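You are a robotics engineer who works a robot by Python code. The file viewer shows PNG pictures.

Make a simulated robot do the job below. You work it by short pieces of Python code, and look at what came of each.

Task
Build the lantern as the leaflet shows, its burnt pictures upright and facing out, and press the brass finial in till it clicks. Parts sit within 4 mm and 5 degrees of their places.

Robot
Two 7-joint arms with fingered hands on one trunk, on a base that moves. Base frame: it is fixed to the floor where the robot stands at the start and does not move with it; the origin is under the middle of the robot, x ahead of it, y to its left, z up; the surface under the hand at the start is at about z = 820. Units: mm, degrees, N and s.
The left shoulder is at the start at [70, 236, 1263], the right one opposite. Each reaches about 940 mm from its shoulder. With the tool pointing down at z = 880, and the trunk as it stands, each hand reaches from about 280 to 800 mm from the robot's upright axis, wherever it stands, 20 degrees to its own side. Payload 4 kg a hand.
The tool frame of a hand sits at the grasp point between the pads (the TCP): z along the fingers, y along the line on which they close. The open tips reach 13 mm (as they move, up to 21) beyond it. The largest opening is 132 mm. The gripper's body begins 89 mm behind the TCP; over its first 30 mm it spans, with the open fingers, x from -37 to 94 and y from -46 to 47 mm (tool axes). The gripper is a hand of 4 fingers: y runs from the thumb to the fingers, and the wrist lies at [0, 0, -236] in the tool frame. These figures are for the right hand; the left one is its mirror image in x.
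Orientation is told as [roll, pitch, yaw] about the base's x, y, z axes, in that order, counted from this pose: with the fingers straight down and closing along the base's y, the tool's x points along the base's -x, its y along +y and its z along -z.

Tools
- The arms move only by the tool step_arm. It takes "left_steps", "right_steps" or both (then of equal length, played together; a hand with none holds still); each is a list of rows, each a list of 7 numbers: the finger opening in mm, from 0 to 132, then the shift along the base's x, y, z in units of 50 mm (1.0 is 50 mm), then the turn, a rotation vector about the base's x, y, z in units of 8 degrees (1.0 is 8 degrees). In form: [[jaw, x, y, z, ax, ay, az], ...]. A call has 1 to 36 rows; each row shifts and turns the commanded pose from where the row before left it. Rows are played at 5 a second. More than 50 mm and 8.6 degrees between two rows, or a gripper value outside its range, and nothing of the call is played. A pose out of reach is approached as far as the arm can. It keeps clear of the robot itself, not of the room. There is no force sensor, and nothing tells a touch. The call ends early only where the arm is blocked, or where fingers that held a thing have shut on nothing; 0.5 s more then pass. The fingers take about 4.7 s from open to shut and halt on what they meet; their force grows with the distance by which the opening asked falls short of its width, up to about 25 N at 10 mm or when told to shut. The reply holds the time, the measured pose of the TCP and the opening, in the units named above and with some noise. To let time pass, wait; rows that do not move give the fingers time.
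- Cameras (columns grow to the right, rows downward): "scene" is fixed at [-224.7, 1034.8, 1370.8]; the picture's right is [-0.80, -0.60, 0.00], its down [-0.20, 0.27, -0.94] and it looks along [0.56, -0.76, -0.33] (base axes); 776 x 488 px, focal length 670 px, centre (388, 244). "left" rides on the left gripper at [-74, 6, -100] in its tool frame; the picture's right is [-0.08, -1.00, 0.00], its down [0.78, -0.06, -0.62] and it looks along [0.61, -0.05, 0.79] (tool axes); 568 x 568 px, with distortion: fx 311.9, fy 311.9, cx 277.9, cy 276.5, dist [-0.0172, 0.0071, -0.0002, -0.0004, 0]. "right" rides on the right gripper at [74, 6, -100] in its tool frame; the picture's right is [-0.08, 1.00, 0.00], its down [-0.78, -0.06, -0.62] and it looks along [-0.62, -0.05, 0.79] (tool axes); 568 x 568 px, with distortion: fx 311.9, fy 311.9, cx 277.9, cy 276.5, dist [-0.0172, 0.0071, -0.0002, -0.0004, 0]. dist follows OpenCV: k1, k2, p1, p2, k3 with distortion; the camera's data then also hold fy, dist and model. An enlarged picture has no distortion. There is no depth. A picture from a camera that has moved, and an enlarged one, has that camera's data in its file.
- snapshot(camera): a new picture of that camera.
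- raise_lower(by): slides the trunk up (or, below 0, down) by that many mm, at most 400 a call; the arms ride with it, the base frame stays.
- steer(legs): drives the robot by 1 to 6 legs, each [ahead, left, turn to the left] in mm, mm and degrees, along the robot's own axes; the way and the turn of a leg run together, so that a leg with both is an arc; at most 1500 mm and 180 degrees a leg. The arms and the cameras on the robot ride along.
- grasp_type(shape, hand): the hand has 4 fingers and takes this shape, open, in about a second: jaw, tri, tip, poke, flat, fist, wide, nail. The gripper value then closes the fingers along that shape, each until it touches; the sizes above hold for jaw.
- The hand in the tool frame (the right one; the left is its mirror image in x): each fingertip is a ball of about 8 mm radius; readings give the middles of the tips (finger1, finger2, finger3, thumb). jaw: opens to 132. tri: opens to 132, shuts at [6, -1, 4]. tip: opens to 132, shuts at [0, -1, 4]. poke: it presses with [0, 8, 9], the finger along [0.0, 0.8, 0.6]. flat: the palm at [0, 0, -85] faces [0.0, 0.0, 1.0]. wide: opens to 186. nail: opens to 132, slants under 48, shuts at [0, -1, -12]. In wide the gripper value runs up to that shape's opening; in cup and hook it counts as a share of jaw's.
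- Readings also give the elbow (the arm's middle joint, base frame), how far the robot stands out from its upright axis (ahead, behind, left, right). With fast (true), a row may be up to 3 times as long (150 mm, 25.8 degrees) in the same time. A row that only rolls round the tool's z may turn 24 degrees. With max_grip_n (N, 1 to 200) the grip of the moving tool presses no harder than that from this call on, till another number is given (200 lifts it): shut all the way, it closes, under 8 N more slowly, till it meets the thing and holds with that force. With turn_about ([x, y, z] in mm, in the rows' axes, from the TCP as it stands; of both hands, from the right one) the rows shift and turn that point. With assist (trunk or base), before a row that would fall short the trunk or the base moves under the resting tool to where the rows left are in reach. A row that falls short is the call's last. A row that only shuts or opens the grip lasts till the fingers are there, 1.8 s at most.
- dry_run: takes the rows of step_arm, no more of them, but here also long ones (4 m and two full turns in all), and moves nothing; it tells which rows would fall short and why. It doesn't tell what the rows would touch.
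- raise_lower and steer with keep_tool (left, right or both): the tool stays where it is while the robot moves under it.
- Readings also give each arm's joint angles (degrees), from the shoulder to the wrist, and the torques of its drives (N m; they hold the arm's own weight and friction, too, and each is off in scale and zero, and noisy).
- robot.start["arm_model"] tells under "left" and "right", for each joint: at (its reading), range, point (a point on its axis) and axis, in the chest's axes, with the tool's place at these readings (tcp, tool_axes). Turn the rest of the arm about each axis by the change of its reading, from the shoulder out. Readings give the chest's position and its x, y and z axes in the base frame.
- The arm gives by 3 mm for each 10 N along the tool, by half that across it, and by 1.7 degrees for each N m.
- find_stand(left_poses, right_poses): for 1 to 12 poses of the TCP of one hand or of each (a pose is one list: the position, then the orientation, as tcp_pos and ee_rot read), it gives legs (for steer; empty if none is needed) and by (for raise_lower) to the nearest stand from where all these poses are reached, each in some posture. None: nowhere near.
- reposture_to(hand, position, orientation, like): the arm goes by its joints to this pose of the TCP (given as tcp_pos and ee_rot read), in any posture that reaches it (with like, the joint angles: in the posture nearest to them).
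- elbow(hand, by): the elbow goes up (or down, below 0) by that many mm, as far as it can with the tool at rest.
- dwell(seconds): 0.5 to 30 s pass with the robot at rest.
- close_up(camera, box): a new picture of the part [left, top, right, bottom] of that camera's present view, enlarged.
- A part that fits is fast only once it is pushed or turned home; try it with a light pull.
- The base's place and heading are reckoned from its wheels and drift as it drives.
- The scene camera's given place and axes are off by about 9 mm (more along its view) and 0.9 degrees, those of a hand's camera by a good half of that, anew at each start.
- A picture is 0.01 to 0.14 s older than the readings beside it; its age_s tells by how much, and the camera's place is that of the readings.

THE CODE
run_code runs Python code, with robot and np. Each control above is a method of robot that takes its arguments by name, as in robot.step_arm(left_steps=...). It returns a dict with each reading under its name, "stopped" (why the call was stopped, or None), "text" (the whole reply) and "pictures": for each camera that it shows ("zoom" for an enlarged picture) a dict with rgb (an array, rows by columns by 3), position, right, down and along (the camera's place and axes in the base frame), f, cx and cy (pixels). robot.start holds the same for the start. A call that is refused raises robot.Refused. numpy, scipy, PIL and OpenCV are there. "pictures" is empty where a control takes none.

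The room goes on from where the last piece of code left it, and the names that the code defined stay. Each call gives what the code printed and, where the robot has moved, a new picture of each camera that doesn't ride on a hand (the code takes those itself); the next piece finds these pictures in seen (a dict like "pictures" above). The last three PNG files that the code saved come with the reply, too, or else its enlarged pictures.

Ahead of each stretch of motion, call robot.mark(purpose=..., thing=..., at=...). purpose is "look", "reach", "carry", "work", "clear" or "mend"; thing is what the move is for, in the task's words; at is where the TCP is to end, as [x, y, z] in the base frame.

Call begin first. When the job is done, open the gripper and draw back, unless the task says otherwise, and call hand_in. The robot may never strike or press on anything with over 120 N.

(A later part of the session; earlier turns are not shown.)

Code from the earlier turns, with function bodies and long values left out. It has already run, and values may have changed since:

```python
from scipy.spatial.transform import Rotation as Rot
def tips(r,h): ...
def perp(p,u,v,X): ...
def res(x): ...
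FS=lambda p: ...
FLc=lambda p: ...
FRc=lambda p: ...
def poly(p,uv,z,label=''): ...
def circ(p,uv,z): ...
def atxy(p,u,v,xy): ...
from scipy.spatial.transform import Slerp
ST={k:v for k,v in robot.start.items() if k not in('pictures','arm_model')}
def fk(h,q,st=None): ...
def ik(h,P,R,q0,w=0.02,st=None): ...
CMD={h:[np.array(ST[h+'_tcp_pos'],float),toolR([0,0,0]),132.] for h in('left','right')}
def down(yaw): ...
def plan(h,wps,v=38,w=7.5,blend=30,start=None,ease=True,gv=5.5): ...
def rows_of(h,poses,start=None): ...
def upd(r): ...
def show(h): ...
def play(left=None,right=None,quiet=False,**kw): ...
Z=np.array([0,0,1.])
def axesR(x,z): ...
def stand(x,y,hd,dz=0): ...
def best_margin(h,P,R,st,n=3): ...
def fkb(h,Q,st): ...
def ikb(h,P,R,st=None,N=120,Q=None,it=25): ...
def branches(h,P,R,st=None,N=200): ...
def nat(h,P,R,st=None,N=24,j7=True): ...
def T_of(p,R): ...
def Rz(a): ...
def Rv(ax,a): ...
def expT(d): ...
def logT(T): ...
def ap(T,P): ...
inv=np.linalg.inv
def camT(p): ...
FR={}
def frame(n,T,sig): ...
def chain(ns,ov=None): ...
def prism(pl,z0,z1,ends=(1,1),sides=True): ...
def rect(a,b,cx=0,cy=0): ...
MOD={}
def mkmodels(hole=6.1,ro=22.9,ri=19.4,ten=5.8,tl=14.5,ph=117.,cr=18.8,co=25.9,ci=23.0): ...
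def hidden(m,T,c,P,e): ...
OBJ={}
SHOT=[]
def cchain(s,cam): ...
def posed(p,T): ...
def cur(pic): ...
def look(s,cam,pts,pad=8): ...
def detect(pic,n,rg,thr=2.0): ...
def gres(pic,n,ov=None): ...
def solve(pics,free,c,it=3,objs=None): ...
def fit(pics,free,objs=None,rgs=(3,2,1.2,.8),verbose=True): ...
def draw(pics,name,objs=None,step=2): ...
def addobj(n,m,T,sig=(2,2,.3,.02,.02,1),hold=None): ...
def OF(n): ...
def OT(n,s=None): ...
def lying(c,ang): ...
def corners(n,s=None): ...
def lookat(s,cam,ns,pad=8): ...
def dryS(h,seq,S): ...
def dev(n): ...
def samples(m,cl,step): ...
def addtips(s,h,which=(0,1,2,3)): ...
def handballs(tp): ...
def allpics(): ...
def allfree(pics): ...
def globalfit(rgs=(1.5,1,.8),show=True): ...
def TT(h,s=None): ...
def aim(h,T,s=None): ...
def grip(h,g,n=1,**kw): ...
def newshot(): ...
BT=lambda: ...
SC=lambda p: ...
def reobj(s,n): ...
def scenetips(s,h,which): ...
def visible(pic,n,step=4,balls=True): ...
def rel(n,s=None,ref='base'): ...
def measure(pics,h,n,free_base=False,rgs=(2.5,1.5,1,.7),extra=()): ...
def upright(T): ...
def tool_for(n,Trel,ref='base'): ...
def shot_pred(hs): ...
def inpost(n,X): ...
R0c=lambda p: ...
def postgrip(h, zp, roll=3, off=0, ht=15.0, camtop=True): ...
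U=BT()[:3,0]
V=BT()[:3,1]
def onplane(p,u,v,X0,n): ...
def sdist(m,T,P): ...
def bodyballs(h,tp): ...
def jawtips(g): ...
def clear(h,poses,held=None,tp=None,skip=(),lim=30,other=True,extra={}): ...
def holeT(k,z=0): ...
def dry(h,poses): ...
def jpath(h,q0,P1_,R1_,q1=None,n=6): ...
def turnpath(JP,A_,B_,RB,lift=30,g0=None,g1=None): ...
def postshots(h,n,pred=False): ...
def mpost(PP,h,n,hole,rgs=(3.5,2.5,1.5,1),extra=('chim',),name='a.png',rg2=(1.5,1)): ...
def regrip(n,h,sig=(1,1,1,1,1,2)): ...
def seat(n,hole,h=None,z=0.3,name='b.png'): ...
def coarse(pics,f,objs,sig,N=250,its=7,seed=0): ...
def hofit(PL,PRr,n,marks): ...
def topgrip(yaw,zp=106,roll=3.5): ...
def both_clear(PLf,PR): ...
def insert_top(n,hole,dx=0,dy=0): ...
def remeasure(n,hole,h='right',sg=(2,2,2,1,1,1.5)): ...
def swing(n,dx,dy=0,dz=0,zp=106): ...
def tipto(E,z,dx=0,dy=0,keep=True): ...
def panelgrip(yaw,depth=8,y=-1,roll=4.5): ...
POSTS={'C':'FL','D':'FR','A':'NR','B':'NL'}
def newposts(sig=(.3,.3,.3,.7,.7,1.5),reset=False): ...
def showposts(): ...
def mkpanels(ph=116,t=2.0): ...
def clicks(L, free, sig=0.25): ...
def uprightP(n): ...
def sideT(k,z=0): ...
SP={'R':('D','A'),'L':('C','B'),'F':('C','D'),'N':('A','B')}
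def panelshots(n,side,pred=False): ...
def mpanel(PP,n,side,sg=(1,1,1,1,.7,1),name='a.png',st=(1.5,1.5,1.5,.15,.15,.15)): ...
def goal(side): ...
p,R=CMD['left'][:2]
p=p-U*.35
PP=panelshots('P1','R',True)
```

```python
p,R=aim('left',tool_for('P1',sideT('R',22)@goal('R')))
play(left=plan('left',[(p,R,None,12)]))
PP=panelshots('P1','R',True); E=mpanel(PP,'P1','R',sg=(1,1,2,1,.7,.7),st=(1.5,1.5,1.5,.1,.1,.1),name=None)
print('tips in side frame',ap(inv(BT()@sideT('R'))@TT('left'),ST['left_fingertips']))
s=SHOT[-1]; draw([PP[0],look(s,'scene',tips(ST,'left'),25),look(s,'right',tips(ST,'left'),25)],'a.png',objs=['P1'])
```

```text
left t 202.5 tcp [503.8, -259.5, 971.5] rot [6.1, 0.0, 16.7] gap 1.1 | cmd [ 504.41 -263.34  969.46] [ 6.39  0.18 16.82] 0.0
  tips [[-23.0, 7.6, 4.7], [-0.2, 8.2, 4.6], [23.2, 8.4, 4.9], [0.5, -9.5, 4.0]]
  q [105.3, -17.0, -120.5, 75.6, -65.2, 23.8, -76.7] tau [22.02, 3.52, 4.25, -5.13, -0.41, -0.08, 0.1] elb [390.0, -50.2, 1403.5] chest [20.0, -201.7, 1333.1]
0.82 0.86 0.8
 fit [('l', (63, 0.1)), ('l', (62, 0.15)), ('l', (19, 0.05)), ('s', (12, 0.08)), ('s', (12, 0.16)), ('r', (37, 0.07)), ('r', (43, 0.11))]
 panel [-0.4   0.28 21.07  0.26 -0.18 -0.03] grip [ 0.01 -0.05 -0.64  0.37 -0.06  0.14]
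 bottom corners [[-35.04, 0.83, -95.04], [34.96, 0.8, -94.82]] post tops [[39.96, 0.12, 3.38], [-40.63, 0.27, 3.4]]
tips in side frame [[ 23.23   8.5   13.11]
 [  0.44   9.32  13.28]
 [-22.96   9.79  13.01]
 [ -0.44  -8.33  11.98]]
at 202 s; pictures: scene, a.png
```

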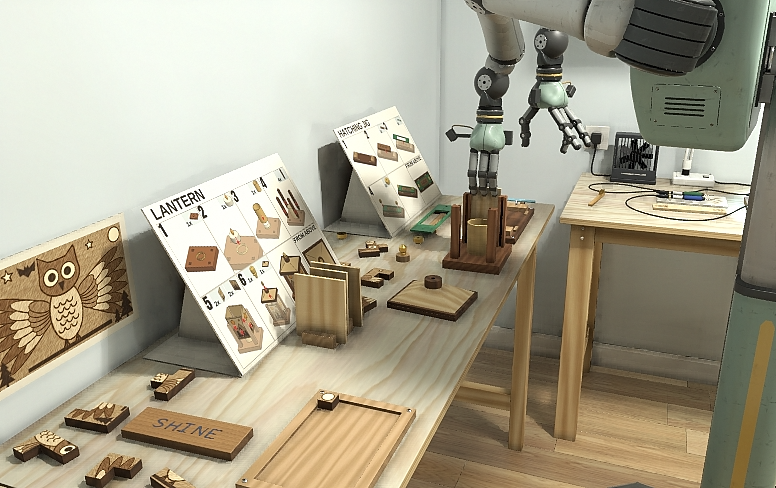

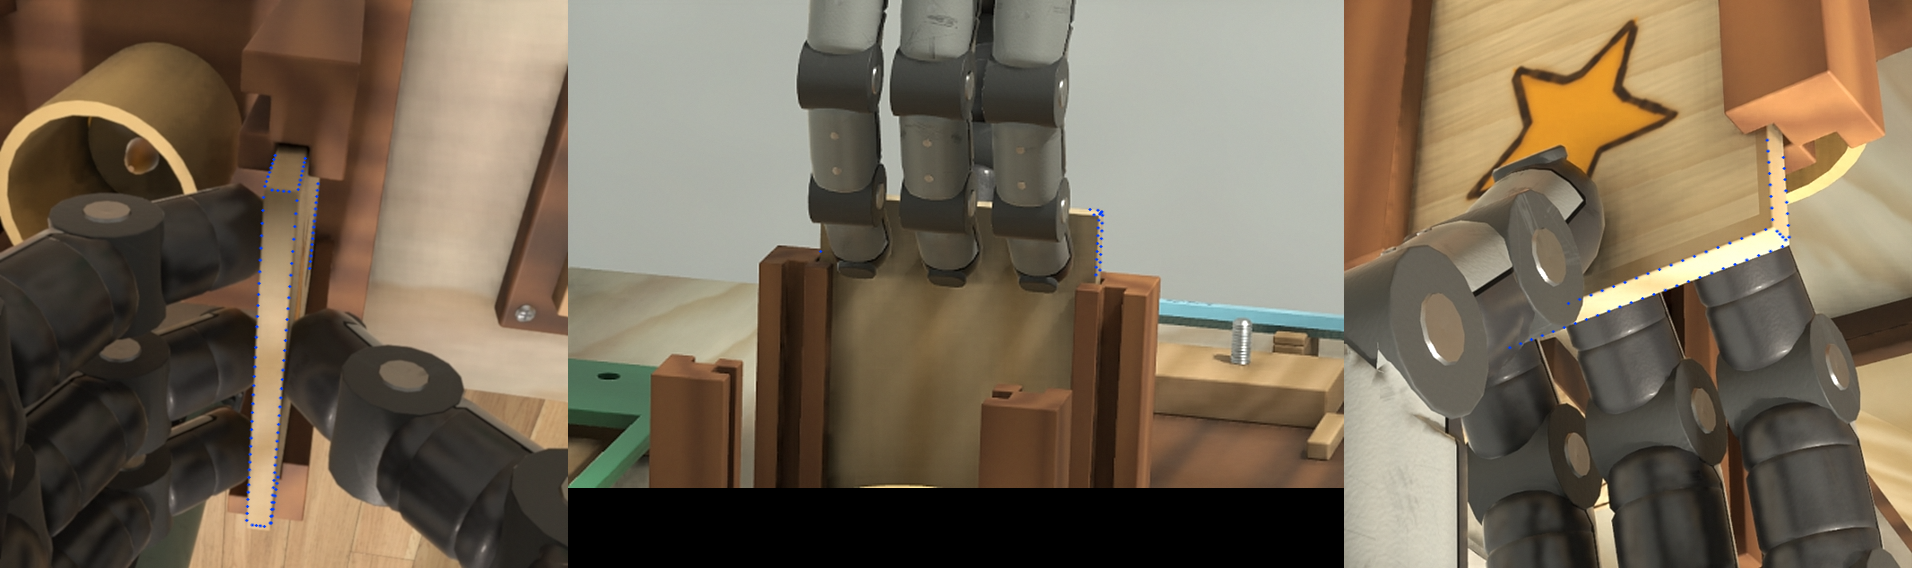

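```python
p,R=CMD['left'][:2]
play(left=plan('left',[(p-[0,0,21.3],R,None,4)]))
PP=panelshots('P1','R',True); E=mpanel(PP,'P1','R',sg=(1,1,2,1,.7,.7),st=(1.5,1.5,3,.1,.1,.1),name=None)
s=SHOT[-1]; draw([PP[0],look(s,'scene',tips(ST,'left'),25),PP[6]],'a.png',objs=['P1'])
```

```text
left t 204.5 tcp [505.5, -260.0, 951.5] rot [6.2, 0.1, 16.7] gap 1.4 | cmd [ 504.41 -263.34  948.16] [ 6.39  0.18 16.82] 0.0
  tips [[-23.0, 7.6, 4.7], [-0.2, 8.2, 4.6], [23.2, 8.4, 4.9], [0.5, -9.5, 4.0]]
  q [100.9, -17.0, -119.5, 73.0, -67.3, 20.4, -79.0] tau [21.64, 2.2, 4.64, -4.4, -0.41, -0.28, 0.11] elb [393.5, -53.0, 1378.9] chest [19.9, -201.6, 1333.0]
0.9 0.87 0.96
 fit [('l', (38, 0.07)), ('l', (39, 0.12)), ('l', (8, 0.18)), ('r', (18, 0.02)), ('r', (18, 0.04))]
 panel [ 0.29  0.24 -0.22  0.8  -0.07 -0.19] grip [ 0.42  0.    0.78  0.47  0.01 -0.12]
 bottom corners [[-34.56, 1.98, -116.25], [35.44, 1.75, -116.16]] post tops [[40.15, -0.06, 3.15], [-39.81, 0.24, 3.45]]
at 205 s; pictures: scene, a.png
```

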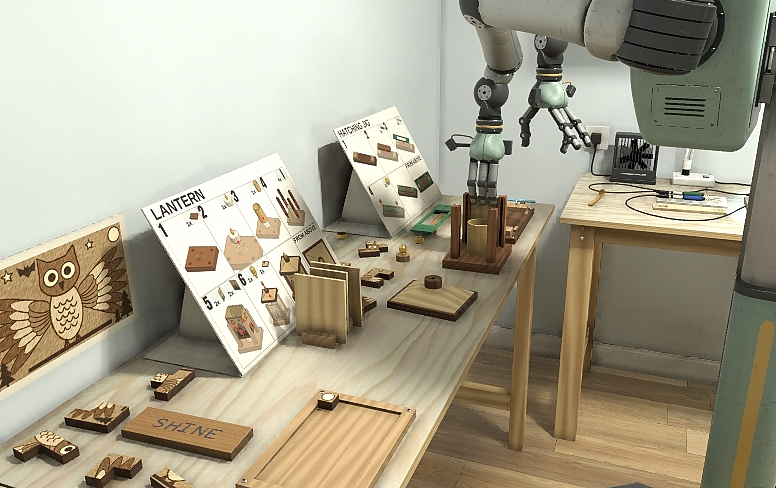

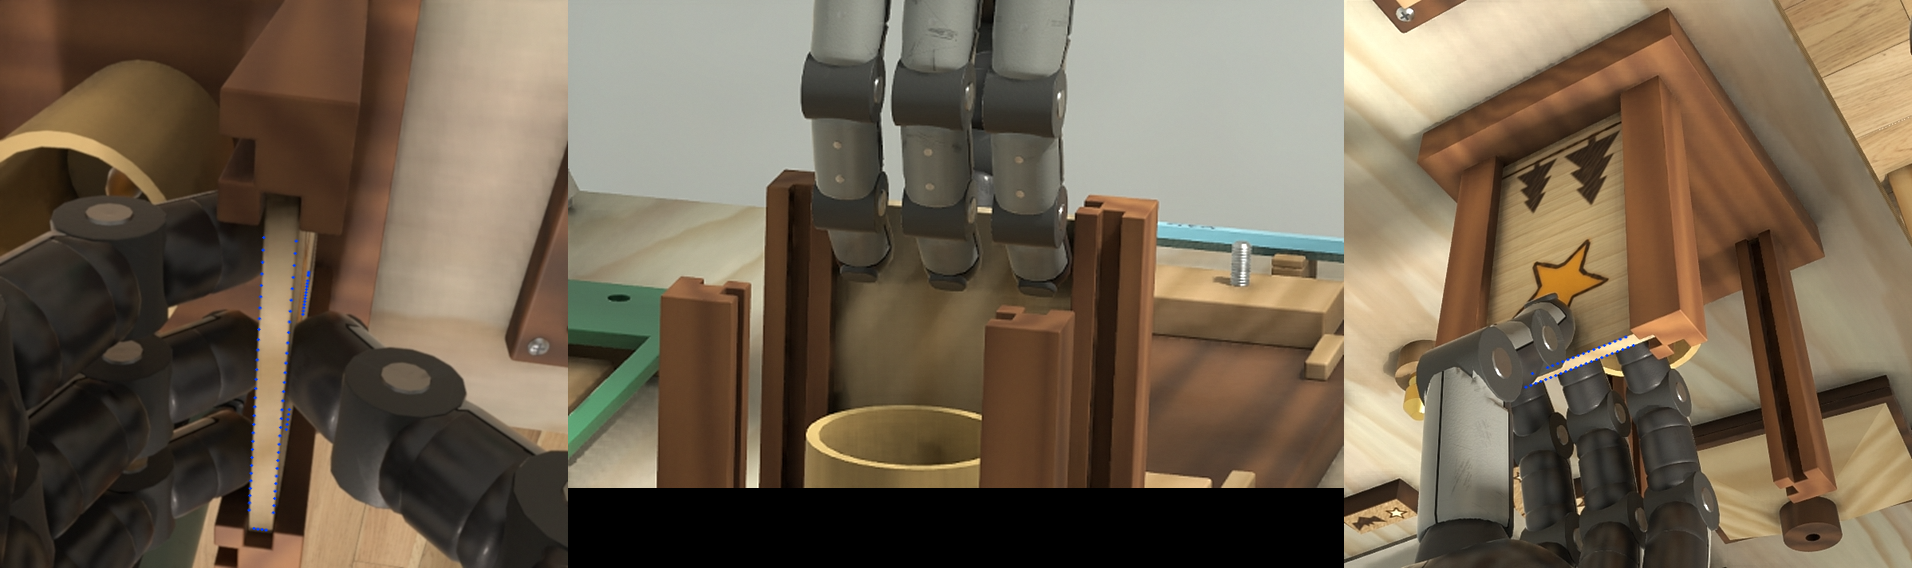

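```python
def release_to(n,side,nxt,yaw,mid=None):
    p=CMD['left'][0]; robot.mark(purpose='clear',thing='panel',at=[float(x) for x in p+[0,0,45]])
    grip('left',22,quiet=True)
    addobj(n,OBJ[n][0],BT()@sideT(side),(.5,.5,1,.3,.3,.3)); newposts(reset=True); newshot()
    TP=uprightP(nxt)@panelgrip(yaw,9,-1,5.5); pt=TP[:3,3]+[0,-2,28]
    P2=plan('left',[(p+[0,0,50],None,22,14),(pt+[0,0,30],TP[:3,:3],10,36),(pt,None,10,14)],blend=22)
    clear('left',P2,lim=20); assert dry('left',P2)
    robot.mark(purpose='reach',thing='panel',at=[float(x) for x in TP[:3,3]])
    play(left=P2)
def rackfit(names):
    for n in names: addobj(n,OBJ[n][0],FR[OF(n)]['T'],(1,2,.3,1,.1,.7))
    s=newshot(); Lk=f"left{s['k']}"
    Q=[lookat(s,'left',names,5),lookat(s,'left',['roof']),lookat(s,'scene',names,12),look(s,'scene',[OT(n)[:3,3] for n in names],45)]; Q=[q for q in Q if q]
    print(coarse([q for q in Q if q['cam']=='left'],Lk,names+['roof'],(1.5,1.5,1.5,.15,.15,.15)))
    fit(Q,[Lk]+[OF(n) for n in names],objs=names+['roof'],rgs=(1.2,.8,.6)); print(dev(Lk))
    for n in names: print(n,logT(rel(n)))
    draw([Q[0],Q[-1]],'b.png',objs=names)
def lanterncheck(pn,name='a.png'):
    s=SHOT[-1]; Rk=f"right{s['k']}"
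    P=[lookat(s,'right',['base',*POSTS]),lookat(s,'scene',['base',*POSTS],2)]
    coarse(P[:1],Rk,['base',*POSTS],(1.5,1.5,1.5,.15,.15,.15)); fit(P,[Rk]+[OF(n) for n in list(POSTS)+list(pn)],objs=['base',*POSTS,*pn],rgs=(1.5,1,.7),verbose=False); showposts()
    for n,k in pn.items(): print('  ',n,logT(inv(sideT(k))@rel(n)))
    draw(P,name,objs=['base',*pn])
release_to('P1','R','P2',0)
rackfit(['P2','P3','P4']); lanterncheck({'P1':'R'})
```

```text
clear 22 {('hand', 'A'): (2.0, 0), ('hand', 'D'): (4.6, 0), ('hand', 'P1'): (6.5, 0), ('hand', 'P2'): (11.8, 21), ('hand', 'P3'): (16.3, 21)}
every row is in reach
left t 211.3 tcp [527.4, 226.8, 965.1] rot [5.4, 0.0, 16.7] gap 10.8 | cmd [526.06 223.78 964.23] [ 5.5   0.   16.55] 10.0
  tips [[-22.8, 13.1, 6.0], [-0.6, 12.9, 5.7], [22.9, 12.3, 5.1], [0.1, -15.0, 2.5]]
  q [107.9, 45.8, -128.9, 91.1, -68.3, 8.5, -126.1] tau [21.36, -3.64, 5.92, -3.29, -0.38, -0.33, 0.2] elb [290.8, 300.8, 1396.1] chest [20.9, -198.7, 1334.7]
0.7
  left 60 {'P2': (93, 0.04), 'P3': (67, 0.05), 'P4': (81, 0.06)}
  left 60 {'roof': (128, 0.15)}
  scene 60 {'P2': (118, 0.05), 'P3': (99, 0.08), 'P4': (146, 0.06), 'roof': (42, 0.22)}
  scene 60 {'P2': (83, 0.06), 'P3': (66, 0.07), 'P4': (80, 0.06)}
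[-1.47 -2.22  3.24 -0.03 -0.08 -0.02]
P2 [163.28 410.64 101.26  -2.26   0.03  -1.23]
P3 [163.91 436.2  101.08   1.69  -0.06  -0.86]
P4 [164.6  470.04 101.09   1.94   0.06  -1.06]
   FL top [  0.19  -0.09 119.49] yaw -0.3
   FR top [  0.19   0.03 119.42] yaw -0.0
   NR top [  0.33   0.11 119.39] yaw 0.0
   NL top [  0.58   0.18 119.51] yaw -0.1
   P1 [ 0.    0.43 -0.48 -0.03  0.01  0.03]
at 211 s; pictures: scene, b.png, a.png
```

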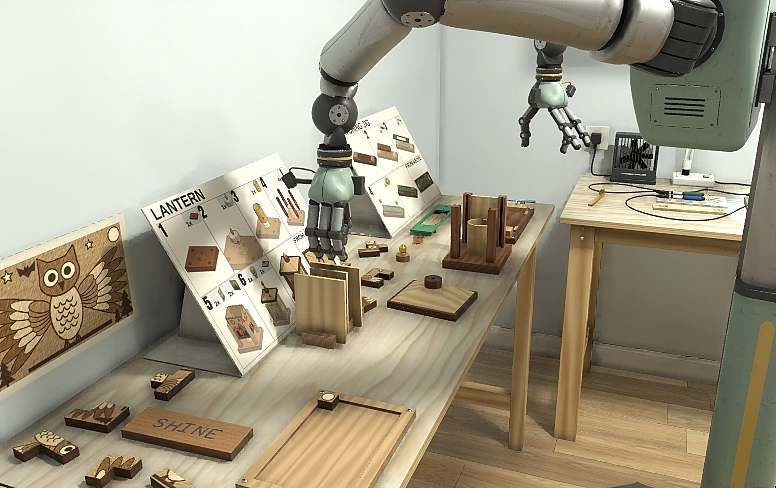

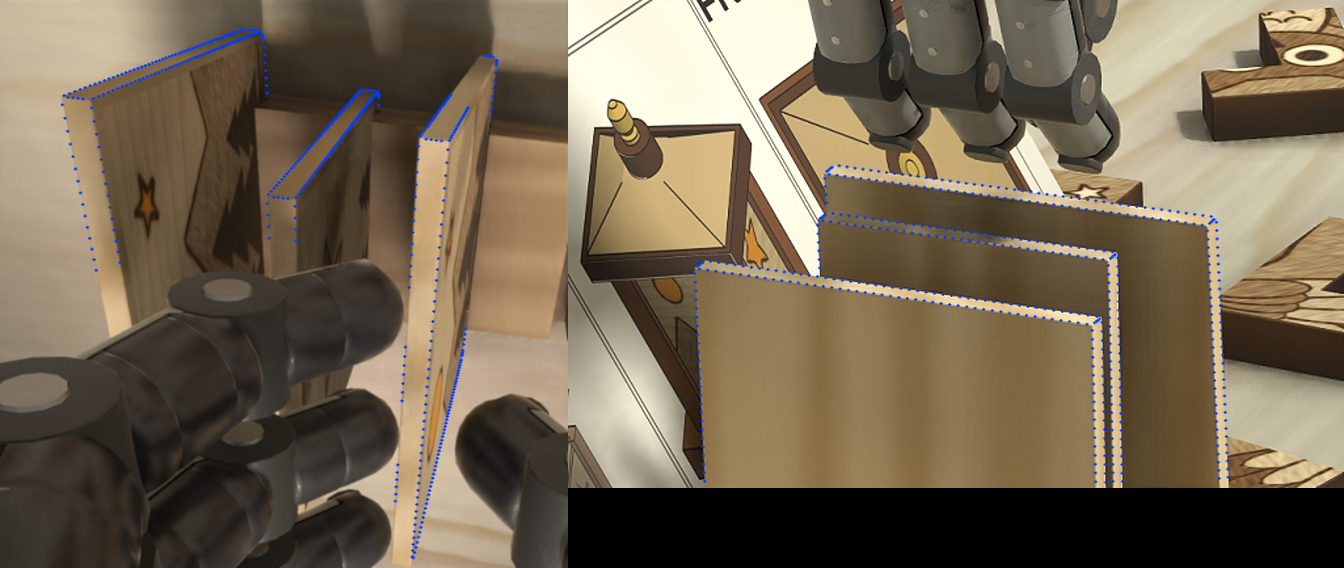

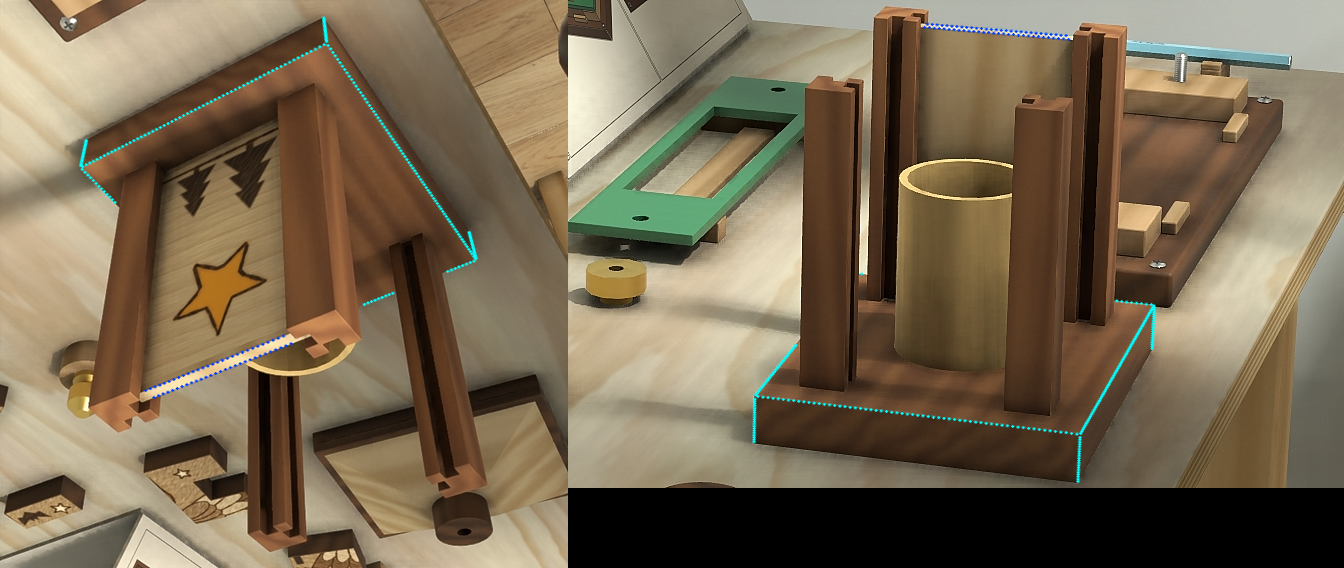

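```python
def pick_panel(n,yaw,path,shift,roll=5.5):
    T=OT(n); Tu=T_of(T[:3,3],upright(T)); R=(Tu@panelgrip(yaw,9,-1,roll))[:3,:3]; side=Tu[:3,:3]@Rz(yaw)@[0,1,0]
    W=[]
    for dv,h,v in path:
        p,Rc=aim('left',T_of(T[:3,3]+side*dv-Z*h-R@[0,12.8,5.2],R)); W.append((p,Rc,None,v))
    play(left=plan('left',W,blend=1.5),quiet=True)
    if shift: play(left=[(p+side*shift*k,Rc,0) for k in(.3,.7,1)]+[(p+side*shift,Rc,0)]*2,max_grip_n=8)
    else: grip('left',0,max_grip_n=8)
    addobj(n,OBJ[n][0],inv(panelgrip(yaw,path[-1][1],-1,roll)),(3,3,2,3,2,2),'left'); s=shot_pred(['left'])
    P=[lookat(s,'left',[n],15),look(s,'scene',tips(ST,'left'),35)]
    sc=coarse(P,OF(n),[n],(1.5,1,1.5,1.5,.7,1)); fit(P,[OF(n)],objs=[n],rgs=(1,.7)); print(sc,dev(OF(n)),'tips in panel',ap(inv(FR[OF(n)]['T']),ST['left_fingertips']).round(1).tolist()); draw(P,'c.png',objs=[n])
pick_panel('P2',0,[(11.2,-9,7),(10.8,-1,5),(3.9,7.8,3.5)],1.2)
```

```text
left t 215.4 tcp [526.5, 221.9, 938.0] rot [5.1, 0.0, 16.1] gap 1.2 | cmd [525.34 219.75 936.04] [ 5.41  0.11 15.96] 0
  tips [[-22.6, 6.9, 4.9], [0.1, 7.1, 6.3], [23.3, 8.3, 4.8], [0.2, -10.5, 4.3]]
  q [102.4, 46.1, -125.4, 89.5, -67.6, 5.6, -127.3] tau [22.31, -2.87, 6.01, -3.05, -0.25, -0.24, 0.17] elb [293.8, 300.6, 1369.7] chest [20.9, -198.7, 1334.4]
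  left 61 {'P2': (76, 0.13)}
  scene 61 {'P2': (38, 0.04)}
0.74 [-0.68 -1.3   0.38  3.52 -0.16 -0.05] tips in panel [[23.2, 8.7, -8.9], [0.5, 9.0, -10.3], [-22.7, 10.1, -8.7], [0.5, -8.7, -8.9]]
at 215 s; pictures: scene, c.png
```

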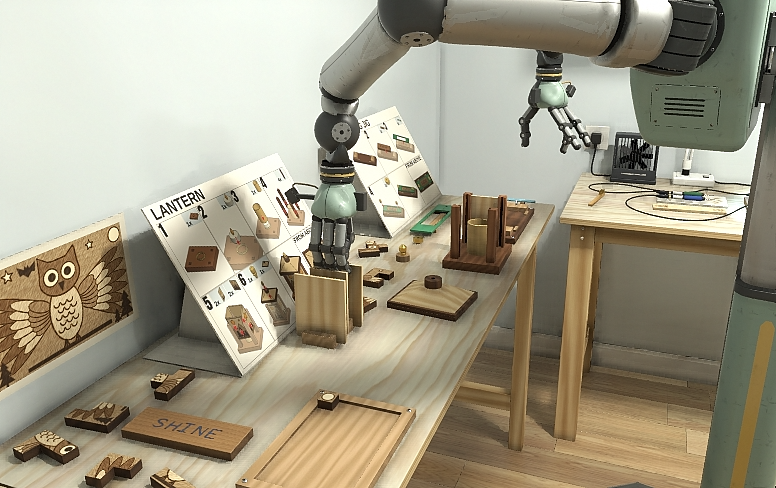

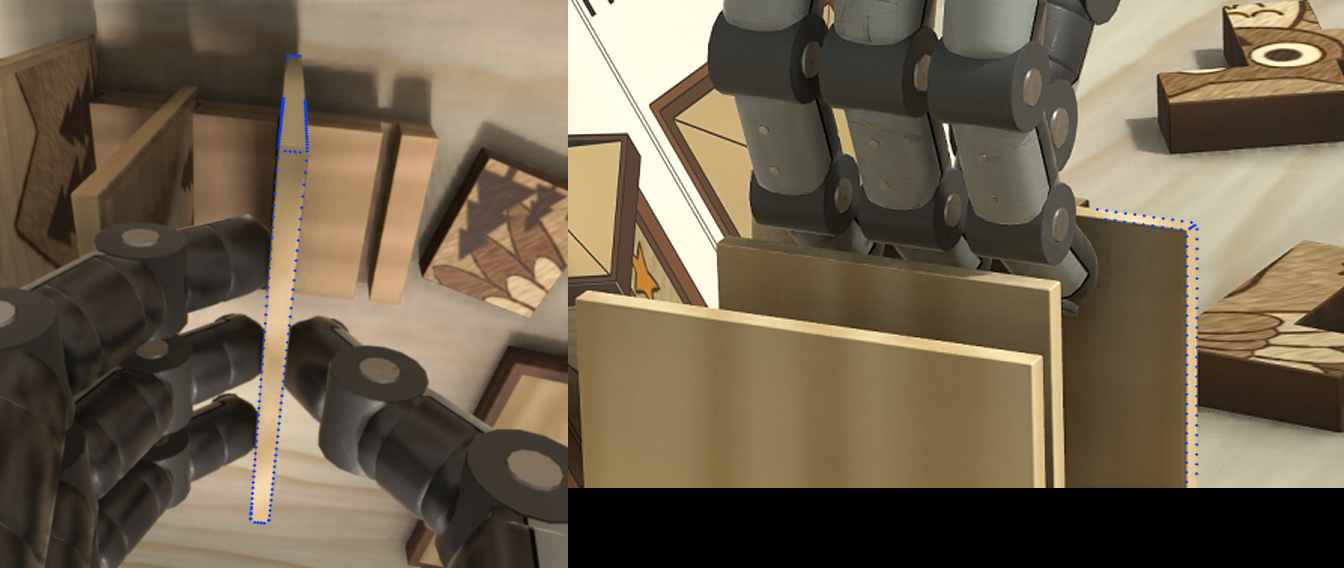

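```python
def carry_panel(n,side,first=np.zeros(3),out=np.array([0,0,75.]),hover=131,far=170):
    p=CMD['left'][0]; Th=tool_for(n,sideT(side,0))
    robot.mark(purpose='carry',thing='panel',at=[float(x) for x in Th[:3,3]])
    play(left=plan('left',[(p+first+[0,0,7],None,None,5),(p+first+[0,0,28],None,None,9)],blend=2),quiet=True)
    regrip(n,'left',(3,3,3,3,2,2)); s=shot_pred(['left'])
    P=[lookat(s,'left',[n],12),lookat(s,'scene',[n,'rack'],12)]
    sc=coarse(P,OF(n),[n],(1,1,1,2,.7,1)); fit(P,[OF(n)],objs=[n],rgs=(1,.7)); print(sc,dev(OF(n))); draw(P,'c.png',objs=[n])
    assert sc>0.6
    Th=tool_for(n,sideT(side,hover)); pt=Th[:3,3]-[1,2,2]
    Rm=Slerp([0,1],Rot.from_matrix([CMD['left'][1],Rz(yawstep/2)@CMD['left'][1]]))(1).as_matrix()
    P2=plan('left',[(p+out,None,None,20),(pt+[0,0,18]+V*far,Rm,None,30),(pt+[0,0,16],Th[:3,:3],None,26),(pt,None,None,10)],blend=30)
    clear('left',P2,held=n,lim=45); assert dry('left',P2+plan('left',[(pt-[0,0,131],None,None)],start=P2[-1]))
    play(left=P2)
    PP=panelshots(n,side); E=mpanel(PP,n,side,sg=(1,1,1,1.5,.7,1),st=(2,2,2,.15,.15,.15)); return PP,E
yawstep=90
PP,E=carry_panel('P2','F',V*2.5,np.array([0,0,75.])-V*25)
```

```text
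left 62 {'P2': (74, 0.08)}
  scene 62 {'P2': (84, 0.09)}
0.85 [-0.54  0.33  1.23 -1.34 -0.26 -0.16]
clear 22 {('hand', 'P3'): (24.5, 0), ('held', 'P3'): (30.6, 0), ('held', 'rack'): (19.1, 0), ('held', 'leaf1'): (44.0, 0), ('held', 'table'): (39.2, 0), ('held', 'C'): (9.5, 21), ('held', 'D'): (9.6, 21), ('held', 'P1'): (14.1, 21)}
every row is in reach
left t 222.4 tcp [525.5, -194.7, 1081.9] rot [2.9, 0.6, 107.5] gap 1.2 | cmd [ 526.01 -200.48 1079.36] [  3.33   0.43 107.47] 0.0
  tips [[-22.4, 8.3, 4.7], [0.1, 7.1, 6.3], [23.5, 7.2, 4.7], [0.2, -10.5, 4.3]]
  q [113.6, 1.4, -111.2, 87.0, -69.6, 27.3, 7.5] tau [23.6, 3.05, 6.08, -4.66, -0.1, -0.08, 0.2] elb [385.7, 56.0, 1461.9] chest [20.1, -199.8, 1331.9]
0.79 0.84 0.81
 fit [('l', (107, 0.1)), ('l', (64, 0.07)), ('l', (7, 0.09)), ('s', (74, 0.21)), ('s', (148, 0.24)), ('r', (56, 0.12)), ('r', (44, 0.13))]
 panel [  3.3   -0.89 129.83  -0.47   0.97   1.11] grip [ 1.54 -0.16 -0.07 -0.34  1.15  1.02]
 bottom corners [[-45.64, -2.76, 14.65], [48.33, -0.95, 13.05]] post tops [[51.99, -0.07, 3.47], [-51.79, -0.05, 3.5]]
at 222 s; pictures: scene, c.png, a.png
```

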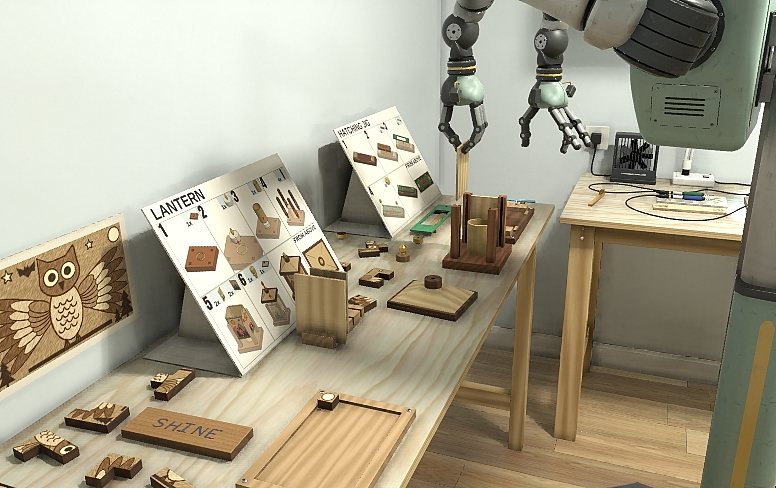

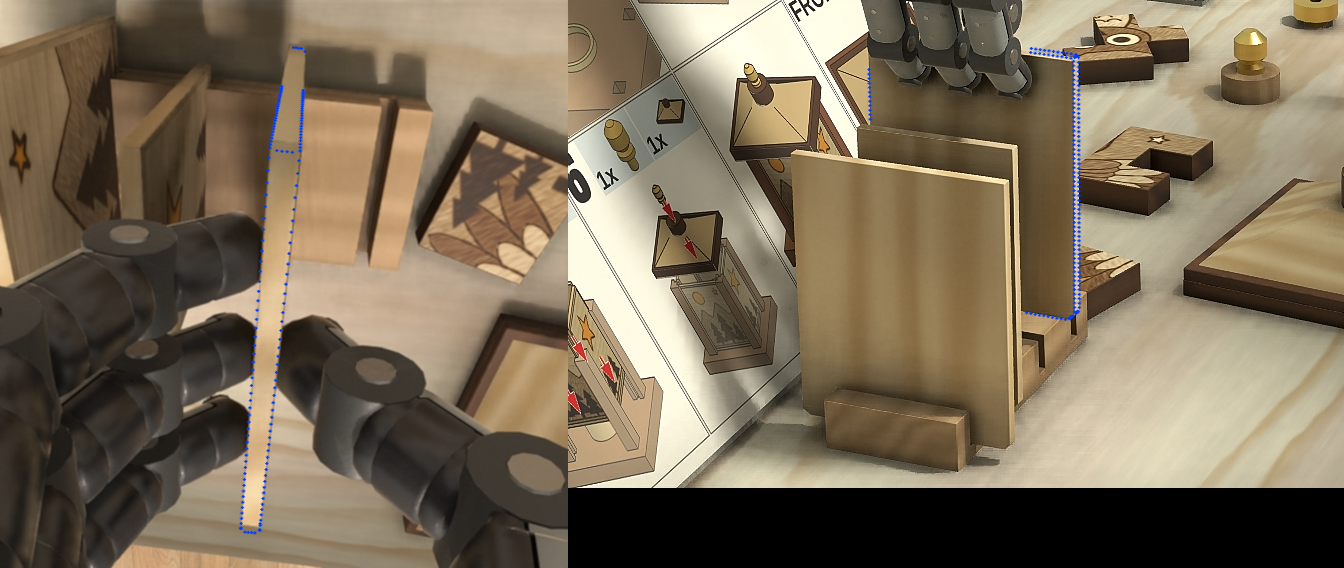

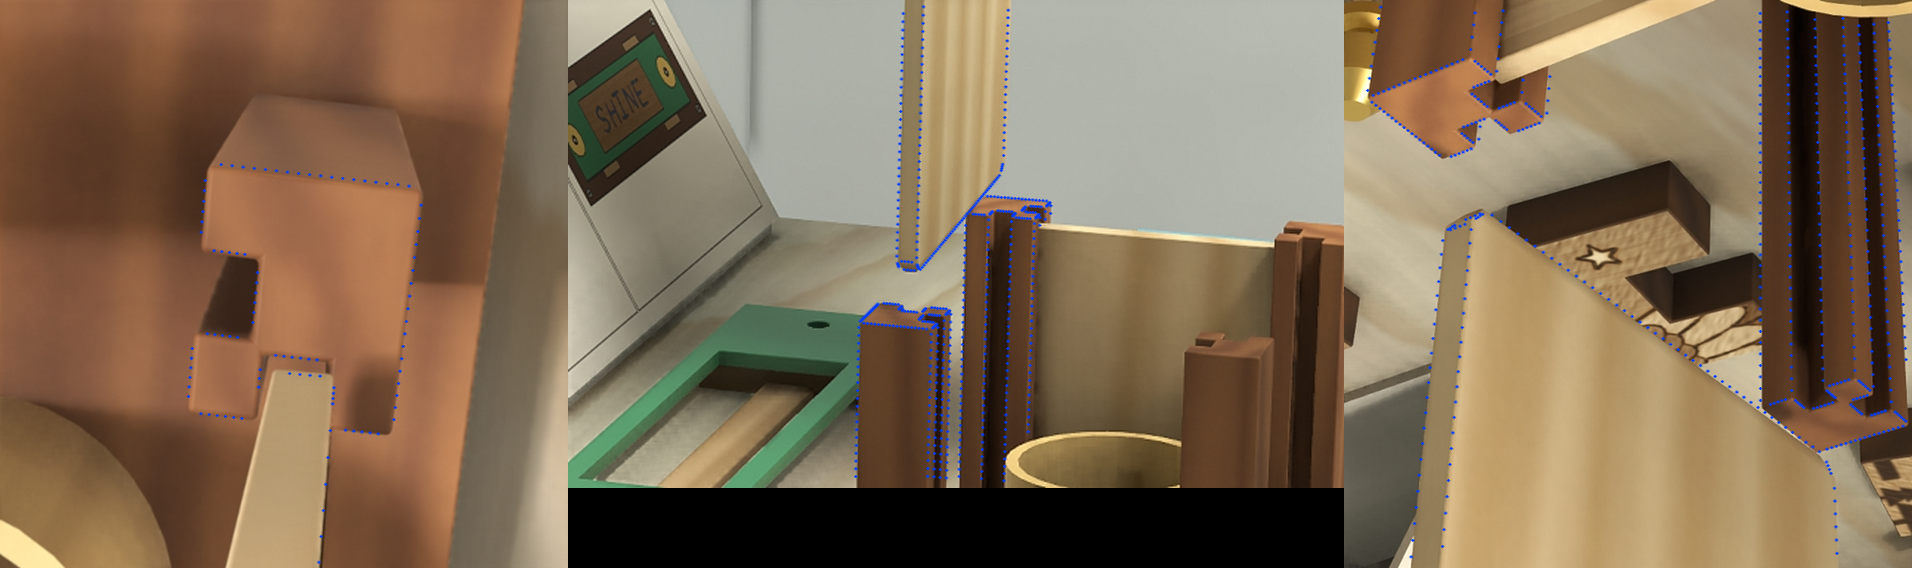

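```python
def approach(n,side):
    p,R=aim('left',tool_for(n,sideT(side,121.2)@goal(side)))
    play(left=plan('left',[(p+[0,0,4],R,None,4),(p,R,None,3)],blend=0),quiet=True)
    PP=panelshots(n,side,True); E=mpanel(PP,n,side,sg=(.5,.5,.5,.5,.3,.5),st=(.7,.7,.7,.1,.1,.1)); return PP,E
PP,E=approach('P2','F')
```

```text
0.79 0.9 0.86
 fit [('l', (107, 0.1)), ('l', (64, 0.08)), ('l', (7, 0.08)), ('s', (73, 0.11)), ('s', (145, 0.21)), ('r', (61, 0.11)), ('r', (54, 0.08))]
 panel [ -0.72  -0.25 122.2    0.05  -0.4   -0.23] grip [-0.05  0.07  0.31 -0.06 -0.09 -0.09]
 bottom corners [[-46.91, 0.05, 5.88], [47.09, -0.34, 6.53]] post tops [[51.96, -0.09, 3.42], [-51.78, -0.03, 3.49]]
at 224 s; pictures: scene, a.png
```

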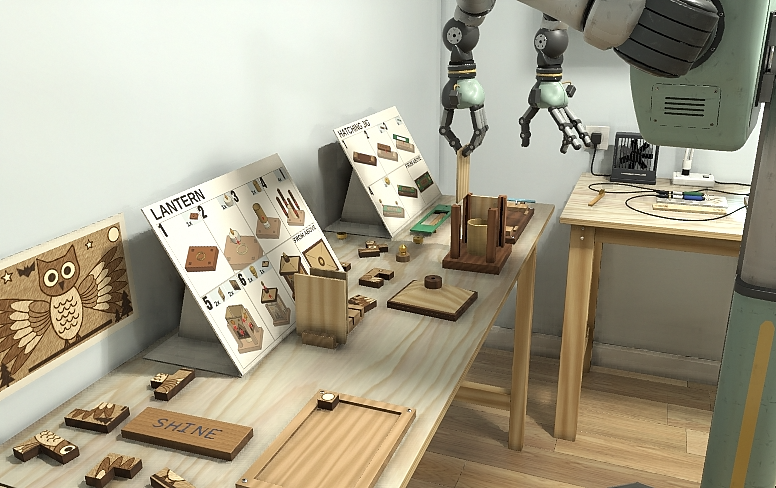

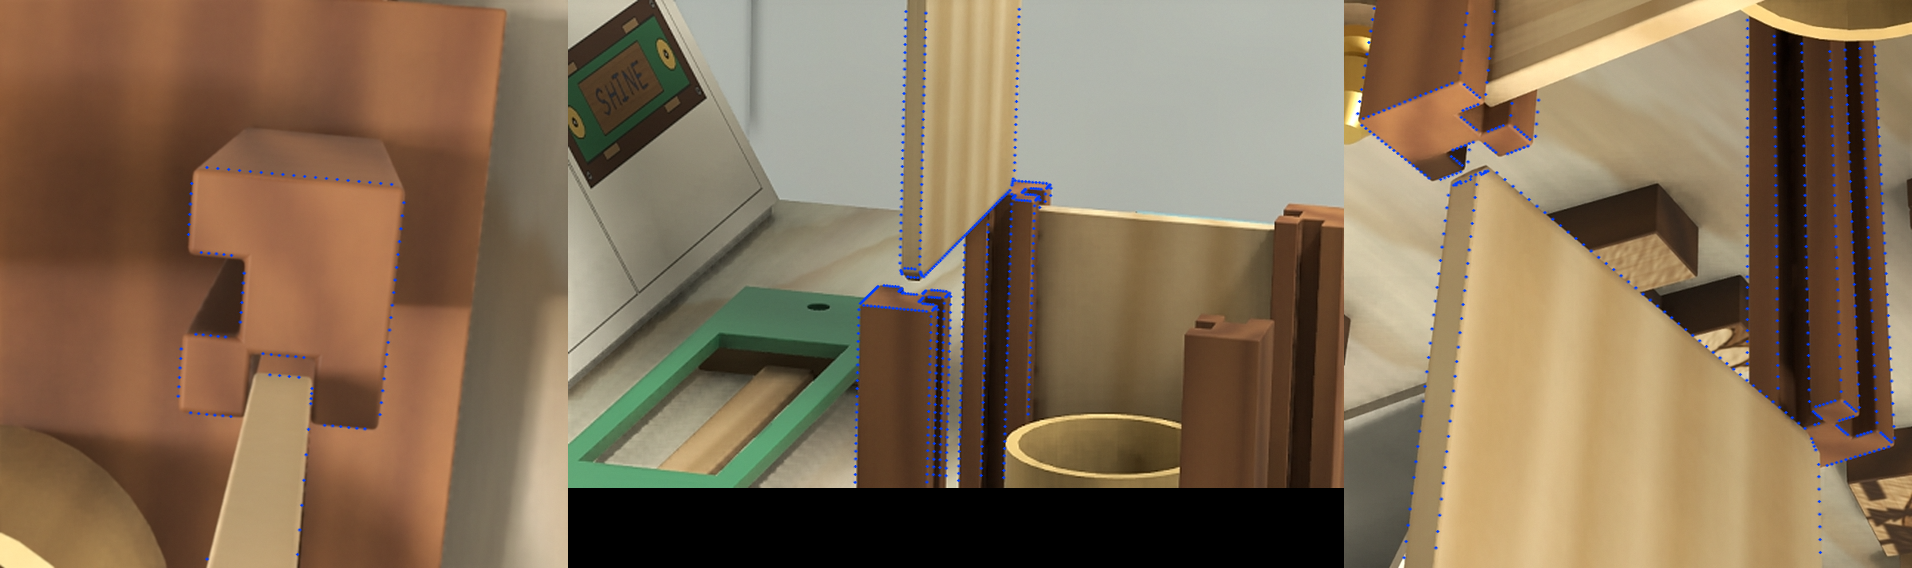

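```python
def slide_in(n,side,d=np.zeros(3),z0=10.5,stop=0):
    p,R=CMD['left'][:2]; p=p+d
    robot.mark(purpose='work',thing='panel',at=[float(x) for x in p-[0,0,121]])
    play(left=[(p-[0,0,z*z0/9],R,0) for z in(.9,2.2,4,6.3,9)])
    PP=panelshots(n,side,True); E=mpanel(PP,n,side,sg=(1,1,2,1,.7,.7),st=(1,1,1.5,.1,.1,.1))
    w=MOD[OBJ[n][0]]['box'][0][1][0]; B=ap(E,[[-w,0,-116],[w,0,-116]])
    assert B[:,2].max()<-2 and abs(B[:,1]).max()<1.2 and abs(dev(OF(n))[2])<1.2
    p,R=aim('left',tool_for(n,sideT(side,0)@goal(side)))
    play(left=plan('left',[(p+[0,0,20],R,None,12),(p-[0,0,.5],R,None,5)],blend=0))
    PP=panelshots(n,side,True); E=mpanel(PP,n,side,sg=(1,1,2,1,.7,.7),st=(1.5,1.5,3,.1,.1,.1),name=None)
    s=SHOT[-1]; draw([PP[0],look(s,'scene',tips(ST,'left'),35),PP[6]],'b.png',objs=[n]); return PP,E
PP,E=slide_in('P2','F')
```

```text
left t 225.0 tcp [525.3, -200.6, 1062.4] rot [3.5, -0.7, 106.2] gap 1.0 | cmd [ 526.08 -203.68 1060.24] [  3.8   -0.53 106.35] 0
  tips [[-22.7, 6.6, 5.1], [0.1, 7.1, 6.3], [22.5, 7.9, 5.1], [0.2, -10.5, 4.3]]
  q [111.9, -0.9, -112.8, 84.6, -69.3, 27.3, 5.8] tau [23.06, 3.34, 5.63, -4.53, -0.09, -0.12, 0.21] elb [390.5, 40.4, 1452.0] chest [20.2, -199.8, 1331.9]
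0.74 0.77 0.78
 fit [('l', (64, 0.11)), ('l', (37, 0.07)), ('s', (56, 0.2)), ('s', (115, 0.19)), ('r', (49, 0.11)), ('r', (43, 0.07))]
 panel [ -0.94   0.02 111.06  -0.43  -0.18  -1.4 ] grip [ 0.15  0.09  0.07 -0.44  0.21 -1.15]
 bottom corners [[-47.57, 0.29, -5.09], [46.4, -2.01, -4.78]] post tops [[51.85, -1.49, 3.42], [-52.06, 0.48, 3.44]]
Traceback (most recent call last):
  File "code105", line 13, in <module>
    PP,E=slide_in('P2','F')
         ~~~~~~~~^^^^^^^^^^
  File "code105", line 8, in slide_in
    assert B[:,2].max()<-2 and abs(B[:,1]).max()<1.2 and abs(dev(OF(n))[2])<1.2
           ^^^^^^^^^^^^^^^^^^^^^^^^^^^^^^^^^^^^^^^^^^^^^^^^^^^^^^^^^^^^^^^^^^^^
AssertionError
at 225 s; pictures: scene, a.png
```

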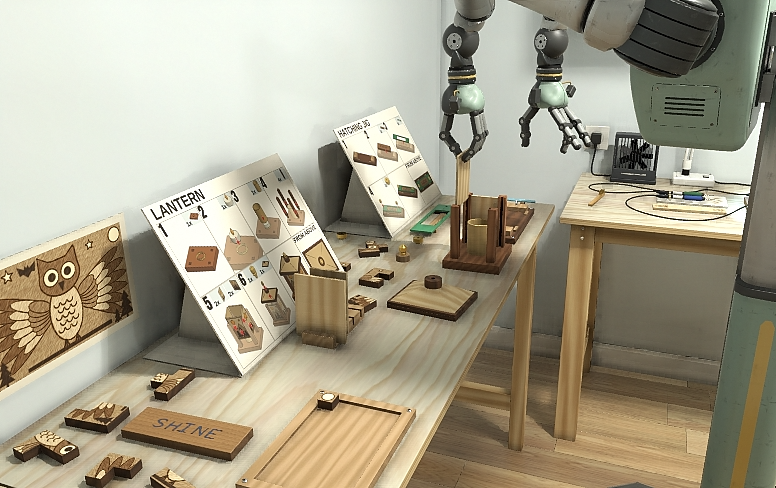

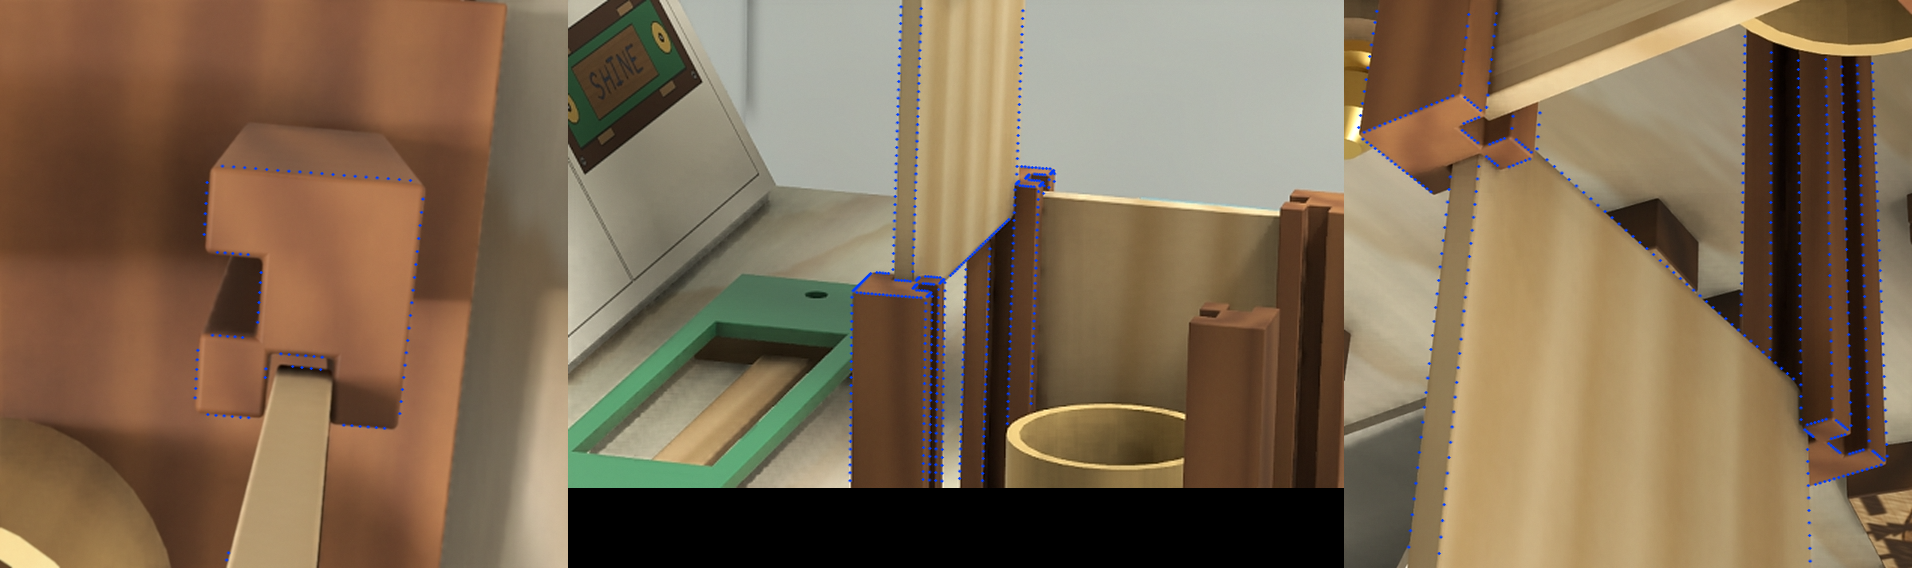

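```python
def slide_down(n,side):
    z=(inv(sideT(side))@rel(n))[2,3]
    p,R=aim('left',tool_for(n,sideT(side,0)))
    play(left=plan('left',[(p+[0,0,z-10],R,None,7),(p+[0,0,20],R,None,12),(p-[0,0,.5],R,None,5)],blend=0))
    PP=panelshots(n,side,True); E=mpanel(PP,n,side,sg=(1,1,2,1,.7,.7),st=(1.5,1.5,3,.1,.1,.1),name=None)
    s=SHOT[-1]; draw([PP[0],look(s,'scene',tips(ST,'left'),35),PP[6]],'b.png',objs=[n]); return PP,E
newposts(reset=True)
PP,E=slide_down('P2','F')
```

```text
left t 228.3 tcp [526.2, -199.3, 951.5] rot [3.9, -0.3, 107.8] gap 1.1 | cmd [ 525.79 -202.86  948.69] [  4.23  -0.35 107.75] 0.0
  tips [[-22.7, 6.6, 5.1], [0.2, 7.5, 5.1], [22.5, 7.9, 5.1], [0.2, -10.5, 4.3]]
  q [101.0, -2.9, -119.2, 81.1, -61.8, 19.1, 6.9] tau [22.3, 1.78, 4.98, -3.53, -0.23, -0.13, 0.19] elb [406.6, 33.3, 1382.3] chest [20.2, -201.3, 1332.2]
0.83 0.88 0.91
 fit [('l', (44, 0.12)), ('l', (45, 0.13)), ('l', (5, 0.1)), ('s', (24, 0.11)), ('s', (24, 0.16)), ('r', (16, 0.11)), ('r', (16, 0.14))]
 panel [-0.28  0.09 -0.49  0.5   0.24 -0.23] grip [-0.73  0.03 -2.07  0.47 -0.11 -0.31]
 bottom corners [[-47.76, 1.29, -116.29], [46.24, 0.92, -116.68]] post tops [[51.87, -0.32, 3.4], [-51.93, 0.01, 3.45]]
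at 228 s; pictures: scene, b.png
```

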